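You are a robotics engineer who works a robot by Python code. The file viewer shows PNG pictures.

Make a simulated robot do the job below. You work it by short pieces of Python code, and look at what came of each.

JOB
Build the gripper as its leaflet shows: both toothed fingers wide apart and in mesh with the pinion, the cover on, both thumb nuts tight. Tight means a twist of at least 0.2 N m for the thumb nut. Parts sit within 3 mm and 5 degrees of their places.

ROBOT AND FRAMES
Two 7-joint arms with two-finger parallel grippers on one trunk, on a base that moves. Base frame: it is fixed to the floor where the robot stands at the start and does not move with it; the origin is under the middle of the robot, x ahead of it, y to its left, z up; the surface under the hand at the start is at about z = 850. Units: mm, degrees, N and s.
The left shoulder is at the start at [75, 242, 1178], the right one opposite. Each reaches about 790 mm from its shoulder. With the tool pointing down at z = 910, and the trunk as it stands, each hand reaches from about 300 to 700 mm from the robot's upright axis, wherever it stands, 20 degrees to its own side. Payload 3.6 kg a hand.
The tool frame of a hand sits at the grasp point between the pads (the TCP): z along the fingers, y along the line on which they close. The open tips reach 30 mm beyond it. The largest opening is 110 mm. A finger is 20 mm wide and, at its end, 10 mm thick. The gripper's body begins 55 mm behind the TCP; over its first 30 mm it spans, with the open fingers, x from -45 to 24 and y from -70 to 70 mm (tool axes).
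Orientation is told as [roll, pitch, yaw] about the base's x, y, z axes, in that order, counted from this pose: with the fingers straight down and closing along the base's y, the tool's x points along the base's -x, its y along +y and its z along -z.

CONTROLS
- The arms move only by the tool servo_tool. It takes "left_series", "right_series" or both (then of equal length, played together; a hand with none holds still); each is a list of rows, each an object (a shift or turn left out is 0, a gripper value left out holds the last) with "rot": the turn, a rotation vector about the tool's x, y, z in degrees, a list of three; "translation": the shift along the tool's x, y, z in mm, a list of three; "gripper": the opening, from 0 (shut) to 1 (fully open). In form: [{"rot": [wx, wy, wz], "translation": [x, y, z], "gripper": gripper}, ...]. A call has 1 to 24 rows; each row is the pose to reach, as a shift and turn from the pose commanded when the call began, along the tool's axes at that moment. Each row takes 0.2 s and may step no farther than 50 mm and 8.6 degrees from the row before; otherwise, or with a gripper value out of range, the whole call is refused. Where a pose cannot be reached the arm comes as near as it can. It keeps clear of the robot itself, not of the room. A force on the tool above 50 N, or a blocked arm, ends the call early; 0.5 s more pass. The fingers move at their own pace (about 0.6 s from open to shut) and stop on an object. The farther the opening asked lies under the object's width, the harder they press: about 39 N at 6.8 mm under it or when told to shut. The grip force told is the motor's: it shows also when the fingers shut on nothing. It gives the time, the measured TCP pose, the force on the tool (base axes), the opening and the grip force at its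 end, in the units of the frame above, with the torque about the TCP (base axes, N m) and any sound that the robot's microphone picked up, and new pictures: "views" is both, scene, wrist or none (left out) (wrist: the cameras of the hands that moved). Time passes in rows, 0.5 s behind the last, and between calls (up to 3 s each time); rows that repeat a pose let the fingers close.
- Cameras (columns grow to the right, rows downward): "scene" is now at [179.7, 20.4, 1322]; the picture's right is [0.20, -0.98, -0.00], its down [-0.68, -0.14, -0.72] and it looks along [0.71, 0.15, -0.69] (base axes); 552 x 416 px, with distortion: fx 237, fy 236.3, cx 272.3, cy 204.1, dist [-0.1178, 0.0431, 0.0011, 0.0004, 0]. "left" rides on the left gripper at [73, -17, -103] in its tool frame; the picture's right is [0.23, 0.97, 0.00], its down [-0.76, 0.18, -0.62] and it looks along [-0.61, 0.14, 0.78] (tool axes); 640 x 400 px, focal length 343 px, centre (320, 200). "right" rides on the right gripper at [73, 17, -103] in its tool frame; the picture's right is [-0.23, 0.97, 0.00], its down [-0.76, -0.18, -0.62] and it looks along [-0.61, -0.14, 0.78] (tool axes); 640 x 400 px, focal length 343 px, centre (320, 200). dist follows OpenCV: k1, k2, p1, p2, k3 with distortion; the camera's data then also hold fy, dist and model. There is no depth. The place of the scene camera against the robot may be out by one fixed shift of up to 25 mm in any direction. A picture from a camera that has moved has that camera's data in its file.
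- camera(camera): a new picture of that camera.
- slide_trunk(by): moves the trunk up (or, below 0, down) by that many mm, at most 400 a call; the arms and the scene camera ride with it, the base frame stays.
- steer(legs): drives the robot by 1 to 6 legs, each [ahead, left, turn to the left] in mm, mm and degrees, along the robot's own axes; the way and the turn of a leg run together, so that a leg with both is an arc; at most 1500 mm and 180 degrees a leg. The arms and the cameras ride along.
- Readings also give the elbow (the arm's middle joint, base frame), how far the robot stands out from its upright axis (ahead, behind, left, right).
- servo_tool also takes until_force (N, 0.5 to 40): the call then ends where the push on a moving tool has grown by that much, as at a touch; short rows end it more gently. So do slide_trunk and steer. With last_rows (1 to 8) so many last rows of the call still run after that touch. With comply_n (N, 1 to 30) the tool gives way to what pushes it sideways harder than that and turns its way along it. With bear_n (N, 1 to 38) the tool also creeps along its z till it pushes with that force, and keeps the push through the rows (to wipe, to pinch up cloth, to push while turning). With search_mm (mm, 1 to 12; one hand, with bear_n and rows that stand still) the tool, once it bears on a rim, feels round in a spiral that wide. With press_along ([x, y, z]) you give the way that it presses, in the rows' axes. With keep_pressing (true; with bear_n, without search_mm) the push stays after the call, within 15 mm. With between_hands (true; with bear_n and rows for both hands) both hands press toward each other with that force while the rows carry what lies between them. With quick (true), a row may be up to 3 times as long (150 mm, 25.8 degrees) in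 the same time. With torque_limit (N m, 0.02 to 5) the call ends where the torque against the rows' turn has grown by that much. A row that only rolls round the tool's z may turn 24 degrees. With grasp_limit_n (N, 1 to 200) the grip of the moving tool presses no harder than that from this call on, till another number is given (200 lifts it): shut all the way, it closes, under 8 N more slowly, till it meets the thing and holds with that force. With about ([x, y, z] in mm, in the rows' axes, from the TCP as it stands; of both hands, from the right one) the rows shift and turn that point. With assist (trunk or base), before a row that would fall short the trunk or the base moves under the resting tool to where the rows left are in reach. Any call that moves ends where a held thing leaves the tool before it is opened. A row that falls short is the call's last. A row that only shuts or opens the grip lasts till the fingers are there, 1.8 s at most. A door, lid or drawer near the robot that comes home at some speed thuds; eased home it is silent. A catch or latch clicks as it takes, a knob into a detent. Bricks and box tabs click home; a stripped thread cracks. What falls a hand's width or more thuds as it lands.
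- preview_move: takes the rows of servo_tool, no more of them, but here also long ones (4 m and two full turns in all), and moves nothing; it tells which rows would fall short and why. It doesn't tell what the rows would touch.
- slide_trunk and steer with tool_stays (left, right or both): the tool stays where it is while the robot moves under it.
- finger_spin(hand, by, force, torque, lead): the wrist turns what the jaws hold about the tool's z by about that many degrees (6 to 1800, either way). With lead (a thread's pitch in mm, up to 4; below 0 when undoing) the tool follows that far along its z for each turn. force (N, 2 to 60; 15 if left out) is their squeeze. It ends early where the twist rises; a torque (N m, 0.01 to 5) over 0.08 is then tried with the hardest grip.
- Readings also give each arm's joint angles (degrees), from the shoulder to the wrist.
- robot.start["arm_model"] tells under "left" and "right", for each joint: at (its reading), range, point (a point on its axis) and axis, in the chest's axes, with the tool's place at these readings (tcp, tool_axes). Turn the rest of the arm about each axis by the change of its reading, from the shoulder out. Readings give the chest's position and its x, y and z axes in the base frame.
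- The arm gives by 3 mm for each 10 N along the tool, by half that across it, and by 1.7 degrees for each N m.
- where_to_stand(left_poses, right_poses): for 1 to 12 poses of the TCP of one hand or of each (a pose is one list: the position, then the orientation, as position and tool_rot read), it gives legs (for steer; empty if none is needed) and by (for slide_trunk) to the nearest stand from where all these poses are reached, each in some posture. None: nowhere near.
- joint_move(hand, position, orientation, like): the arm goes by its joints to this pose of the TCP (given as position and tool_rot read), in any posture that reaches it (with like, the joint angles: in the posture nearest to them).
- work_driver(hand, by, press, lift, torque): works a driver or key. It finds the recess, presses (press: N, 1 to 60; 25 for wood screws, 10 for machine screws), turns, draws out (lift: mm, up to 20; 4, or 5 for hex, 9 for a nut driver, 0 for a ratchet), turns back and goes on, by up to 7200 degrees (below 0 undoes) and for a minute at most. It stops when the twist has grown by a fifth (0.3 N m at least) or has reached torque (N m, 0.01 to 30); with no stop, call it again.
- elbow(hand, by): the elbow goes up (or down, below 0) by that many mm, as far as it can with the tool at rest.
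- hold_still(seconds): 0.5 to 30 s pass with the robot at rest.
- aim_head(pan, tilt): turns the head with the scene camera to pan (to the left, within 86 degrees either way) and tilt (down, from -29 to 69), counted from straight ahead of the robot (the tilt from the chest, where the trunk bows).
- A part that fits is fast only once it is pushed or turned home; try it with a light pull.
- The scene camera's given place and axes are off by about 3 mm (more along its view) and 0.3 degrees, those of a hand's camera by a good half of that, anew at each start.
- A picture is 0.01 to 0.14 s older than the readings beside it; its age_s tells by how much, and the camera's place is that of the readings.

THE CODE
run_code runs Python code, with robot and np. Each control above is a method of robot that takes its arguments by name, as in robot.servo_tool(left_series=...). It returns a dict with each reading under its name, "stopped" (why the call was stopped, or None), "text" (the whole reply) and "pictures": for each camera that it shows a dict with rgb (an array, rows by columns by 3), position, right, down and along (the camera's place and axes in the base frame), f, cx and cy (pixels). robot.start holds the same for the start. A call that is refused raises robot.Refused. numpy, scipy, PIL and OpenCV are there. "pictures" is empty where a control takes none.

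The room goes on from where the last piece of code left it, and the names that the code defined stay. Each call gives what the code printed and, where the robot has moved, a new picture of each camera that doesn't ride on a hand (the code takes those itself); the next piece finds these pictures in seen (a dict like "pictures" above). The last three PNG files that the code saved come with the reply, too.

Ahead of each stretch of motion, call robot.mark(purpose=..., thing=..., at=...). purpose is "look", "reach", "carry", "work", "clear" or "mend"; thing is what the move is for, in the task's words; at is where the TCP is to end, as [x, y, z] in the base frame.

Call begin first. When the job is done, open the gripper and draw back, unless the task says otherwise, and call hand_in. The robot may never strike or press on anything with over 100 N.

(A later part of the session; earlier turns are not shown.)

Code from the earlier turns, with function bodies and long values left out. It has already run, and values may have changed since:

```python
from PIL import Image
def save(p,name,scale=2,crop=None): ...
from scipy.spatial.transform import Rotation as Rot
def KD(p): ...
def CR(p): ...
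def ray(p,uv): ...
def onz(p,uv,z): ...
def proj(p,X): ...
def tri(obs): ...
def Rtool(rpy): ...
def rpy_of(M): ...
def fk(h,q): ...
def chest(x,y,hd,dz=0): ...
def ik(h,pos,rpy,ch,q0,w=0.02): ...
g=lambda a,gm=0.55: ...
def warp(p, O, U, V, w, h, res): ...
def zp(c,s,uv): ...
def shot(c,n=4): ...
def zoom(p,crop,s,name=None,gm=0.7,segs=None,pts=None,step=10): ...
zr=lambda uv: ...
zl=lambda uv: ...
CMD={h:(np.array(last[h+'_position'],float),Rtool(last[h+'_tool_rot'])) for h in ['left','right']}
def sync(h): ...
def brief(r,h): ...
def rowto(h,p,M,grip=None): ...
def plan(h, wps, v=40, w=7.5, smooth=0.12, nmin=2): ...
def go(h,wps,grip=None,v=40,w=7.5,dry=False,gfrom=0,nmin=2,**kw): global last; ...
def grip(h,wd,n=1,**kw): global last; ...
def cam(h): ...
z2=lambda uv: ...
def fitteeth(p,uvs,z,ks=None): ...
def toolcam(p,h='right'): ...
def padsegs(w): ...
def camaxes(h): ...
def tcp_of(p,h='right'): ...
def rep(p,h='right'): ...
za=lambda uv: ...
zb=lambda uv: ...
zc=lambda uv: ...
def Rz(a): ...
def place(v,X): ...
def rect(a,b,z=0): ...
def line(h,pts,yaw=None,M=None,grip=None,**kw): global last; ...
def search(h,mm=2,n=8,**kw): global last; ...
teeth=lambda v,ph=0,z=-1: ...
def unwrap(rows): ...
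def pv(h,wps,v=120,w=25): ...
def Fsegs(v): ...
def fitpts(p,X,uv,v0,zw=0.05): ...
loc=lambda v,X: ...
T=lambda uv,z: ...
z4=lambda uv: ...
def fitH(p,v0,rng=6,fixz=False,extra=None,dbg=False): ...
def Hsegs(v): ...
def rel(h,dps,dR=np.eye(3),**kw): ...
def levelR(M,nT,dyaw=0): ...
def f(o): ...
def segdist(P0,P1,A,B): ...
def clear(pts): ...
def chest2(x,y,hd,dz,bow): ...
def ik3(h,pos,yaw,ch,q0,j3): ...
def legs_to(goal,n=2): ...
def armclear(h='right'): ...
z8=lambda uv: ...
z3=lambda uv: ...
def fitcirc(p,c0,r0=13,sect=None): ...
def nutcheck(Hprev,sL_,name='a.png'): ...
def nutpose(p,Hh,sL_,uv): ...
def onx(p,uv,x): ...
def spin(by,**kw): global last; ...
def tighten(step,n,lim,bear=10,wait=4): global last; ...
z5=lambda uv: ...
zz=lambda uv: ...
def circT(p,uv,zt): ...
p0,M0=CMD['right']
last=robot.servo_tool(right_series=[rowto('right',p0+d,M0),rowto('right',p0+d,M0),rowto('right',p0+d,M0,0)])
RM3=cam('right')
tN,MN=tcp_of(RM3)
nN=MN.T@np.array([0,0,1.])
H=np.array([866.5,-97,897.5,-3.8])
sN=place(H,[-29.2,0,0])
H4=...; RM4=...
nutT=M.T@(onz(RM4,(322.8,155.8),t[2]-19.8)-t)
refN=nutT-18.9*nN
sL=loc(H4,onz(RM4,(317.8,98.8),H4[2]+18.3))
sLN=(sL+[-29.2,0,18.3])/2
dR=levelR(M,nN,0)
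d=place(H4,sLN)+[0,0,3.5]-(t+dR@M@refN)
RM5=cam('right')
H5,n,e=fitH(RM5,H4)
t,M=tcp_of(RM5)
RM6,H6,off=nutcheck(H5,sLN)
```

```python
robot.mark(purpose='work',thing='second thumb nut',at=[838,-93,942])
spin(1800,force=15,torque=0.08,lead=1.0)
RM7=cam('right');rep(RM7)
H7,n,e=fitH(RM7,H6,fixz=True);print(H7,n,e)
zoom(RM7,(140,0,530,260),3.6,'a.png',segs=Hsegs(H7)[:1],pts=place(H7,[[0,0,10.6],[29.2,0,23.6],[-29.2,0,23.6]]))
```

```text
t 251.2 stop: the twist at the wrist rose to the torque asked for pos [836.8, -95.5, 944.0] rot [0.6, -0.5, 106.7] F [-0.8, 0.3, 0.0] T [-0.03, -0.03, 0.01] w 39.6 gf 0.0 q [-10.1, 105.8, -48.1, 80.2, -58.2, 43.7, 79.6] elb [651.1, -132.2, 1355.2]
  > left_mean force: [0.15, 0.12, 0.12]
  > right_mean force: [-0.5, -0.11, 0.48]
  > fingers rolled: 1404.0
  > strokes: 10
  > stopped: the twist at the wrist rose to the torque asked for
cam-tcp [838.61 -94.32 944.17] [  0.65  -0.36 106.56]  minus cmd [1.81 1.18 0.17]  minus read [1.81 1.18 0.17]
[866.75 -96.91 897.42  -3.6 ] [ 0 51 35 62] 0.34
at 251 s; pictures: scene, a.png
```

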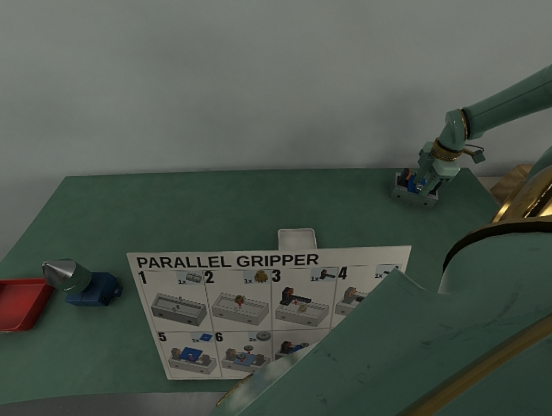

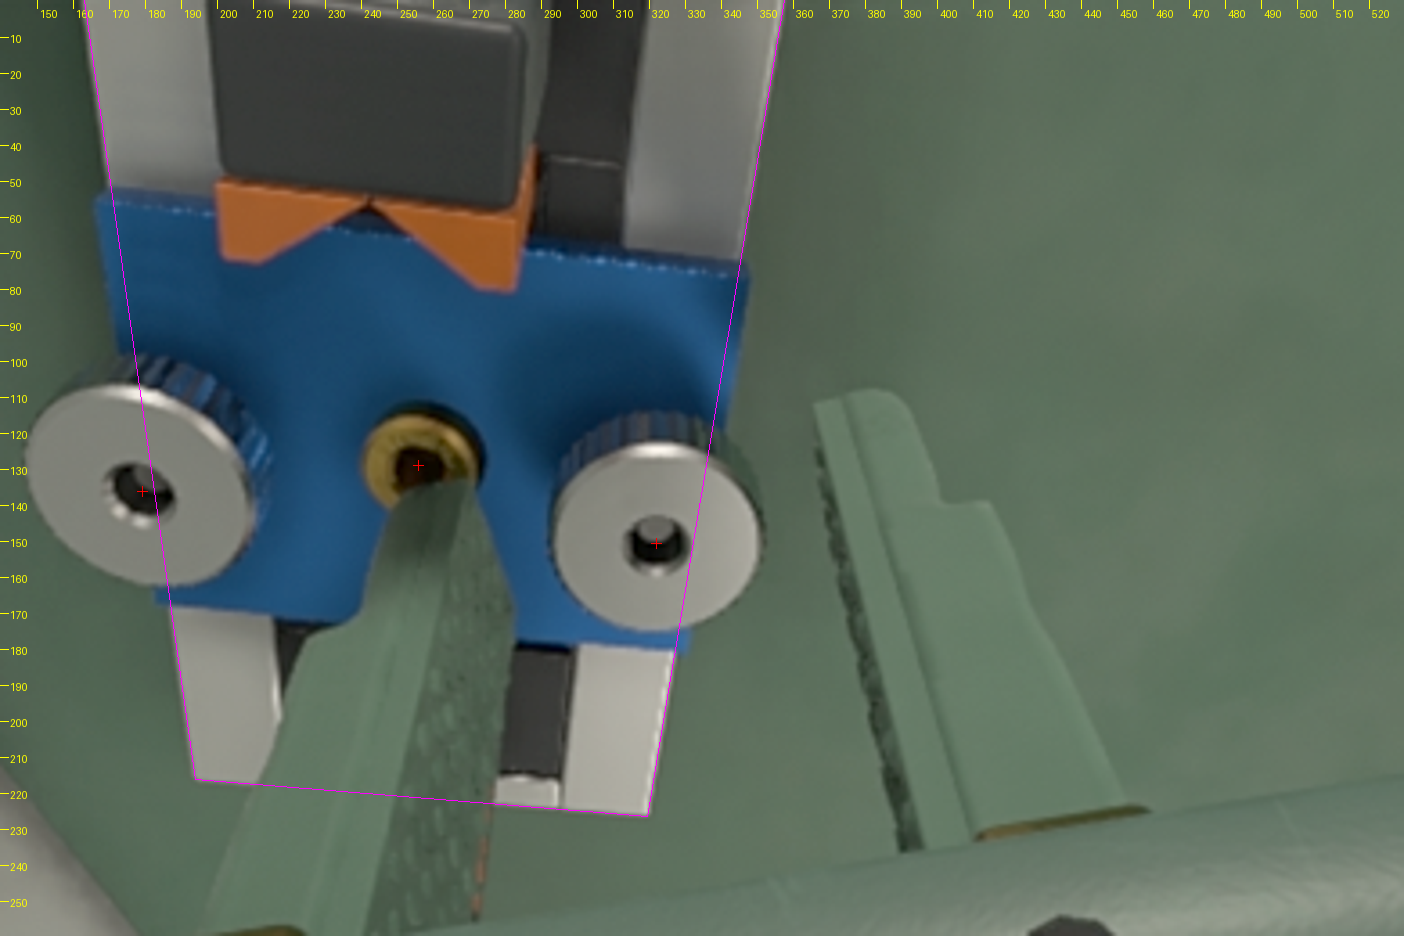

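```python
grip('right',0,grasp_limit_n=200)
tighten(1.3,21,0.3,wait=3)
RM8=cam('right');rep(RM8)
H8,n,e=fitH(RM8,H7,fixz=True);print(H8,n,e)
zoom(RM8,(140,0,530,260),3.6,'a.png',segs=Hsegs(H8)[:1],pts=place(H8,[[0,0,10.6],[29.2,0,23.6],[-29.2,0,23.6]]))
```

```text
t 251.8 stop: None pos [836.9, -95.4, 943.6] rot [0.6, -0.5, 106.6] F [-0.6, -1.1, -0.2] T [0.03, 0.01, -0.02] w 24.4 gf 38.3 q [-10.2, 105.7, -48.0, 80.0, -58.3, 43.8, 79.6] elb [651.1, -132.2, 1355.2]
  > left_mean force: [-0.23, 0.13, -0.12]
  > right_mean force: [-0.16, -0.08, 0.29]
  > right joints allow a turn about the tool's z of: [160.0, -250.0]
t 258.1 stop: stopped in row 15 (right hand): the torque grew by the amount asked; the commanded pose is now the measured one pos [837.9, -95.1, 943.5] rot [0.4, -0.1, 92.6] F [-1.0, -1.5, -0.4] T [0.08, 0.0, -0.07] w 24.4 gf 39.3 q [-12.7, 106.3, -46.5, 80.2, -56.8, 42.7, 93.6] elb [656.9, -131.6, 1353.0]
  > right joints allow a turn about the tool's z of: [140.0, -270.0]
  > stopped in row 15 (right hand): the torque grew by the amount asked; the commanded pose is now the measured one
cam-tcp [838.61 -93.89 943.77] [ 0.38  0.02 92.52]  minus cmd [0.71 1.21 0.27]  minus read [0.71 1.21 0.27]
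[866.82 -96.34 897.45  -3.25] [ 0 69 26 65] 0.48
at 258 s; pictures: scene, a.png
```

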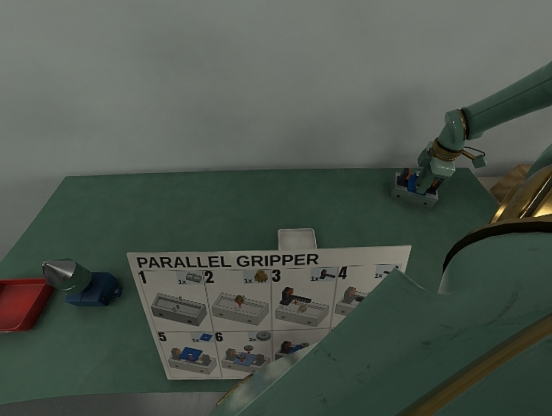

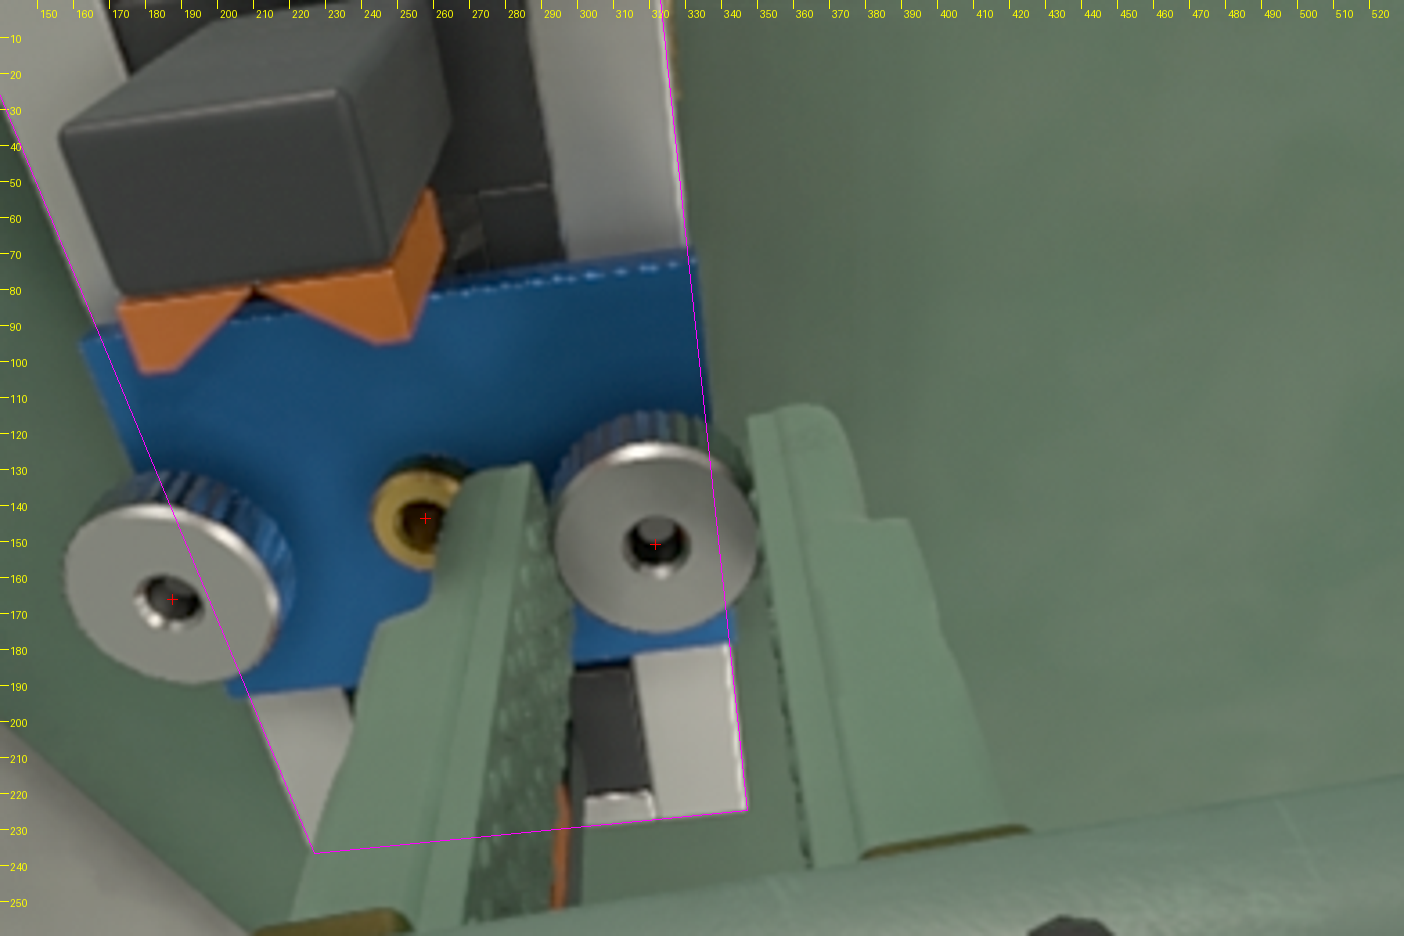

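```python
rows=[{'rot':[0,0,a]} for a in (0,0,.5,1,1.5,1.5,1.5)]
last=robot.servo_tool(right_series=rows,bear_n=8,keep_pressing=True,torque_limit=0.4);sync('right');brief(last,'right')
```

```text
t 260.6 stop: None pos [837.9, -95.0, 943.4] rot [0.4, 0.2, 91.5] F [-1.5, -1.6, 8.1] T [-0.07, 0.11, 0.14] w 24.4 gf 39.4 q [-13.3, 106.2, -46.0, 80.0, -57.0, 42.7, 94.7] elb [652.2, -129.8, 1352.1]
  > left_mean force: [-0.06, 0.18, 0.11]
  > right_mean force: [-2.61, -1.44, 8.93]
  > right joints allow a turn about the tool's z of: [140.0, -270.0]
at 261 s; pictures: scene
```

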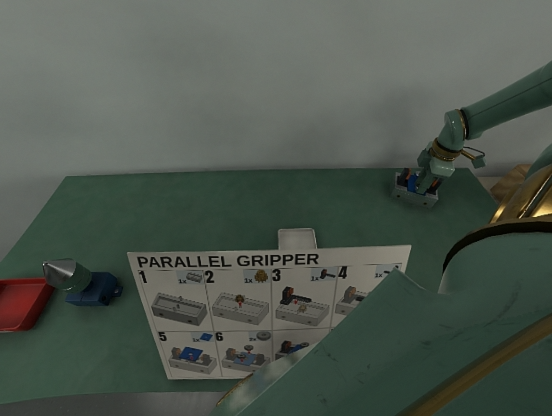

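```python
Ra=cam('right')
rows=[{'rot':[0,0,a]} for a in (0,1,2,3)]
last=robot.servo_tool(right_series=rows,bear_n=10,keep_pressing=True,torque_limit=0.4);sync('right');brief(last,'right')
Rb=cam('right');rep(Ra);rep(Rb)
for p in (RM8,Ra,Rb): print(fitH(p,H7,fixz=True))
ims=[zoom(p,(280,105,365,180),6) for p in (RM8,Ra,Rb)]
im=Image.new('RGB',(510*3,450));[im.paste(a,(510*i,0)) for i,a in enumerate(ims)];im.save('a.png')
```

```text
t 262.2 stop: None pos [837.8, -95.0, 943.3] rot [0.3, 0.1, 88.9] F [-2.7, -1.8, 10.3] T [0.03, 0.05, 0.35] w 24.6 gf 39.5 q [-13.6, 106.3, -45.9, 80.0, -56.5, 42.4, 97.2] elb [652.2, -129.8, 1352.1]
  > right joints allow a turn about the tool's z of: [140.0, -270.0]
cam-tcp [839.03 -94.35 943.6 ] [ 0.5   0.2  91.56]  minus cmd [1.13 0.65 0.2 ]  minus read [1.13 0.65 0.2 ]
cam-tcp [838.5  -94.33 942.39] [ 0.27  0.26 88.81]  minus cmd [ 0.7   0.67 -0.91]  minus read [ 0.7   0.67 -0.91]
(array([866.82, -96.34, 897.45,  -3.25]), array([ 0, 69, 26, 65]), np.float64(0.48))
(array([867.02, -97.06, 897.44,  -3.28]), array([ 0, 66, 27, 65]), np.float64(0.36))
(array([866.22, -98.34, 897.43,  -3.46]), array([ 0, 61, 27, 66]), np.float64(0.09))
at 262 s; pictures: scene, a.png
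```

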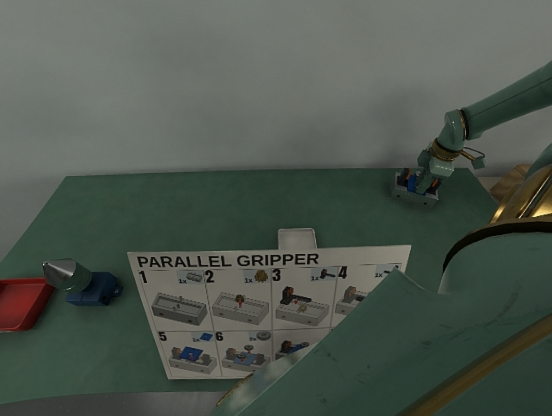

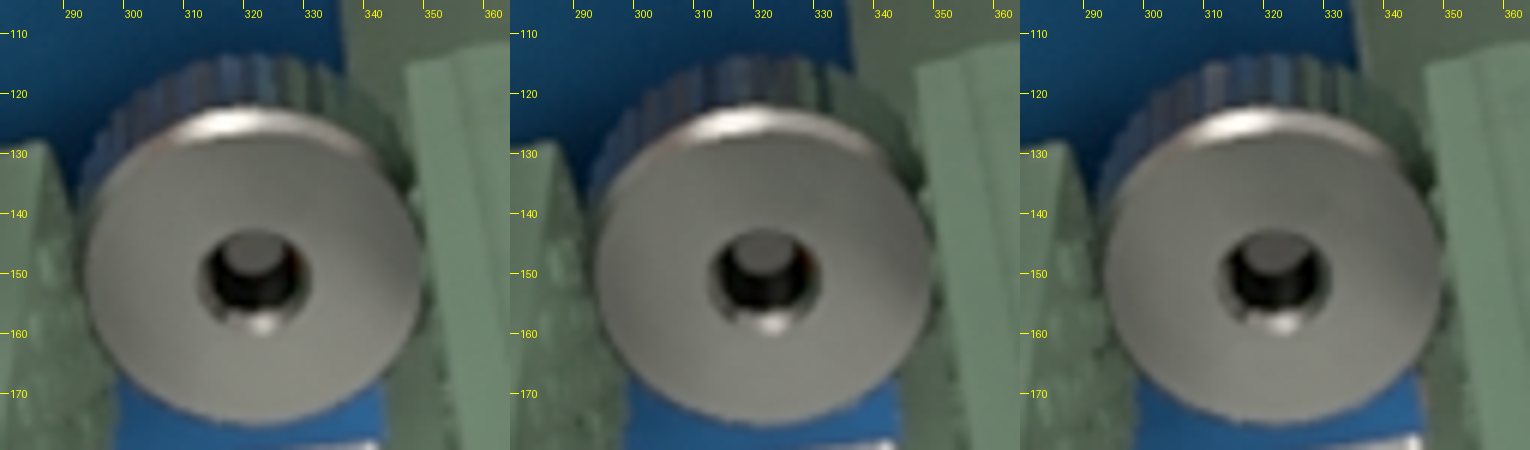

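```python
robot.mark(purpose='clear',thing='second thumb nut',at=[820,-150,1090])
rel('right',[[0,0,.3],[0,0,1],[0,0,14],[0,0,50],[-6,-18,92],[-14,-42,128],[-18,-55,146]],grip=37)
RF=cam('right');rep(RF)
HF,n,e=fitH(RF,[866.5,-97,897.5,-3.5],fixz=True);print(HF,n,e)
zoom(RF,(190,0,390,170),6.5,'a.png')
im=warp(RF,place(HF,[50,80,0]),Rz(HF[3])@[0,-1,0],Rz(HF[3])@[-1,0,0],160,100,0.125);save(g(im,.6),'b.png',1)
print(last['text'])
```

```text
t 264.1 stop: None pos [819.0, -148.7, 1085.3] rot [0.6, -0.1, 87.9] F [0.0, -0.6, -0.5] T [-0.02, -0.02, -0.01] w 37.3 gf 0.0 q [7.3, 126.9, -68.6, 89.1, -43.0, 52.7, 78.6] elb [603.4, -138.6, 1459.3]
  > right joints allow a turn about the tool's z of: [160.0, -260.0]
cam-tcp [ 820.69 -148.55 1084.11] [ 0.5  -0.28 87.88]  minus cmd [ 0.89  1.45 -5.19]  minus read [ 1.69  0.15 -1.19]
[867.26 -96.34 897.51  -3.17] [ 5 39 28 96] 0.37
time: 264.1
left_position: [282.2, 597.7, 1319.6]
left_tool_rot: [0.0, 0.0, 55.4]
left_wrist_force: [0.1, 0.2, 0.7]
left_torque: [-0.02, 0.01, 0.0]
left_grip_width: 110.2
left_grip_force: 0.1
left_joint angles: [134.2, 30.8, -110.6, 85.7, 162.5, -116.3, 89.0]
left_elbow: [-2.6, 546.7, 1470.0]
right_position: [819.0, -148.7, 1085.3]
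right_tool_rot: [0.6, -0.1, 87.9]
right_wrist_force: [0.0, -0.6, -0.5]
right_torque: [-0.02, -0.02, -0.01]
right_grip_width: 37.3
right_grip_force: 0.0
right_joint angles: [7.3, 126.9, -68.6, 89.1, -43.0, 52.7, 78.6]
right_elbow: [603.4, -138.6, 1459.3]
right joints allow a turn about the tool's z of: [160.0, -260.0]
trunk travel left (down, up): [-410.0, 353.0]
robot x, y, heading: [160.1, 112.0, 55.4]
stands out: [522.0, 315.0, 453.0, 755.0]
chest position: [172.6, 133.5, 1295.8]
chest axes: [[0.5684, 0.8199, -0.0677], [-0.8218, 0.5698, 0.0002], [0.0387, 0.0555, 0.9977]]
head pan, tilt: [-38.1, 52.0]
at 264 s; pictures: scene, a.png, b.png
```

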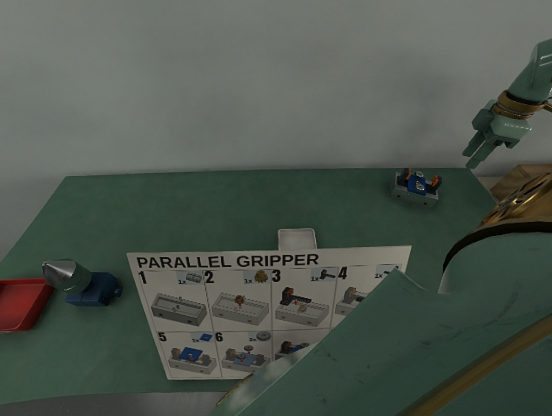

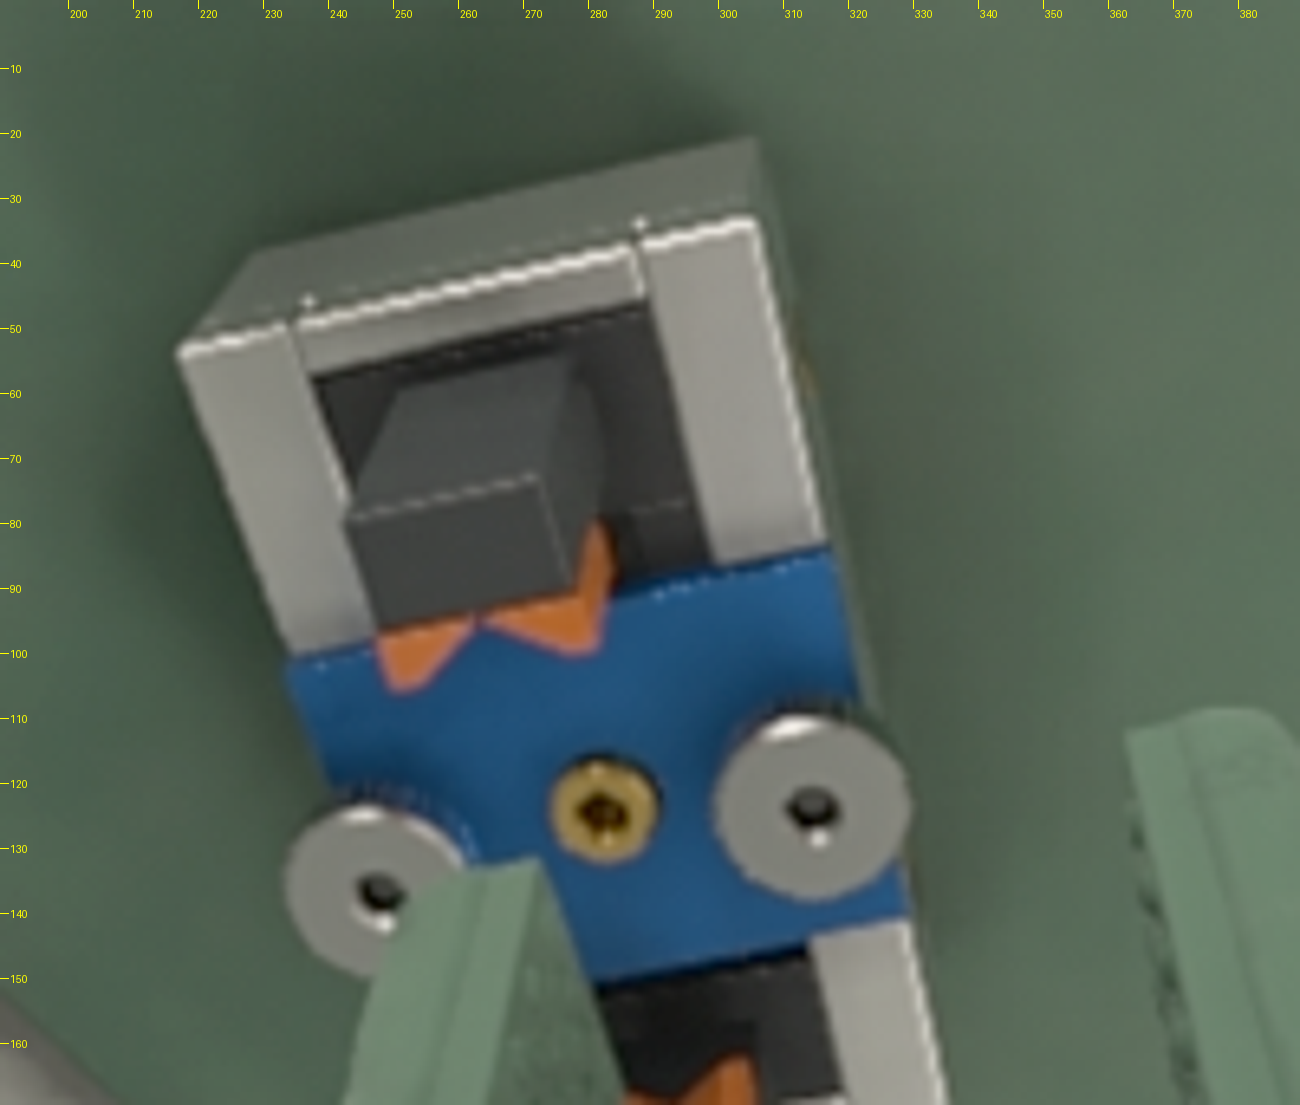

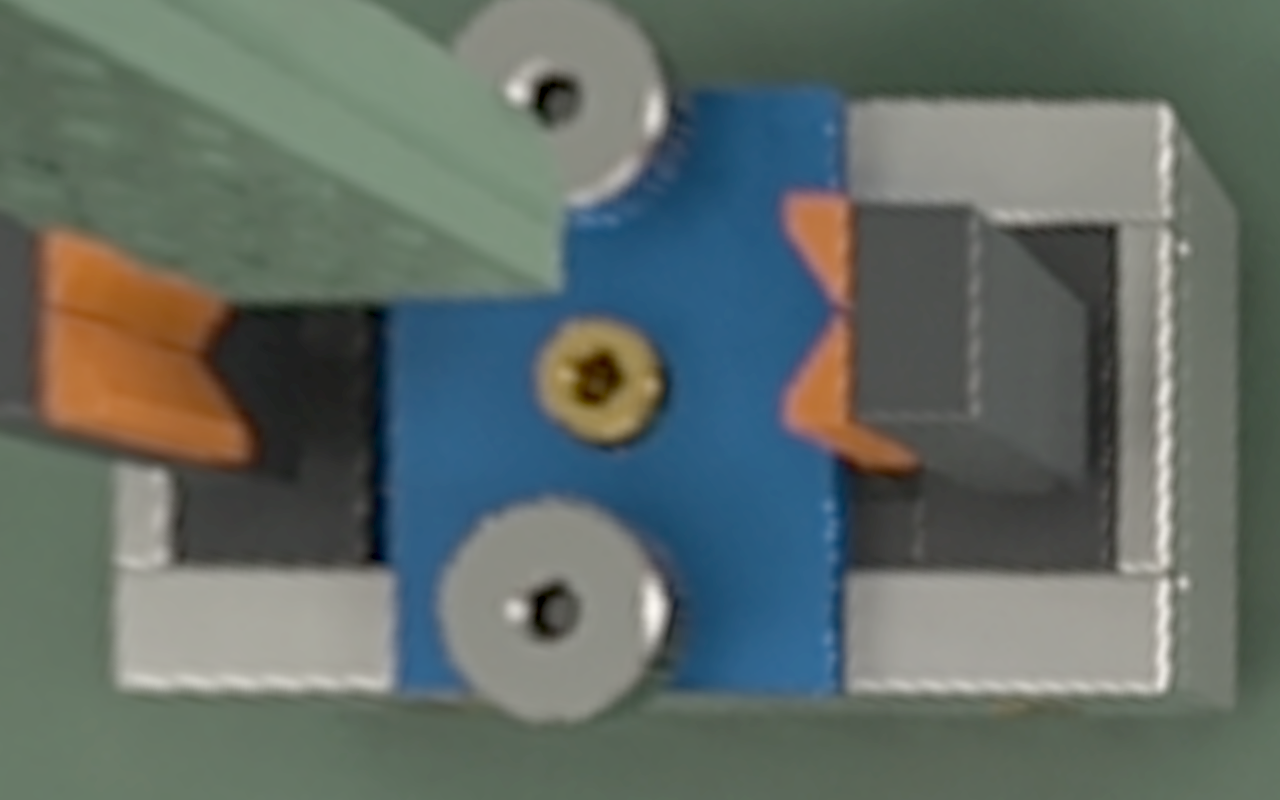

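Request:
hand_in()

```text
Handed in.
```

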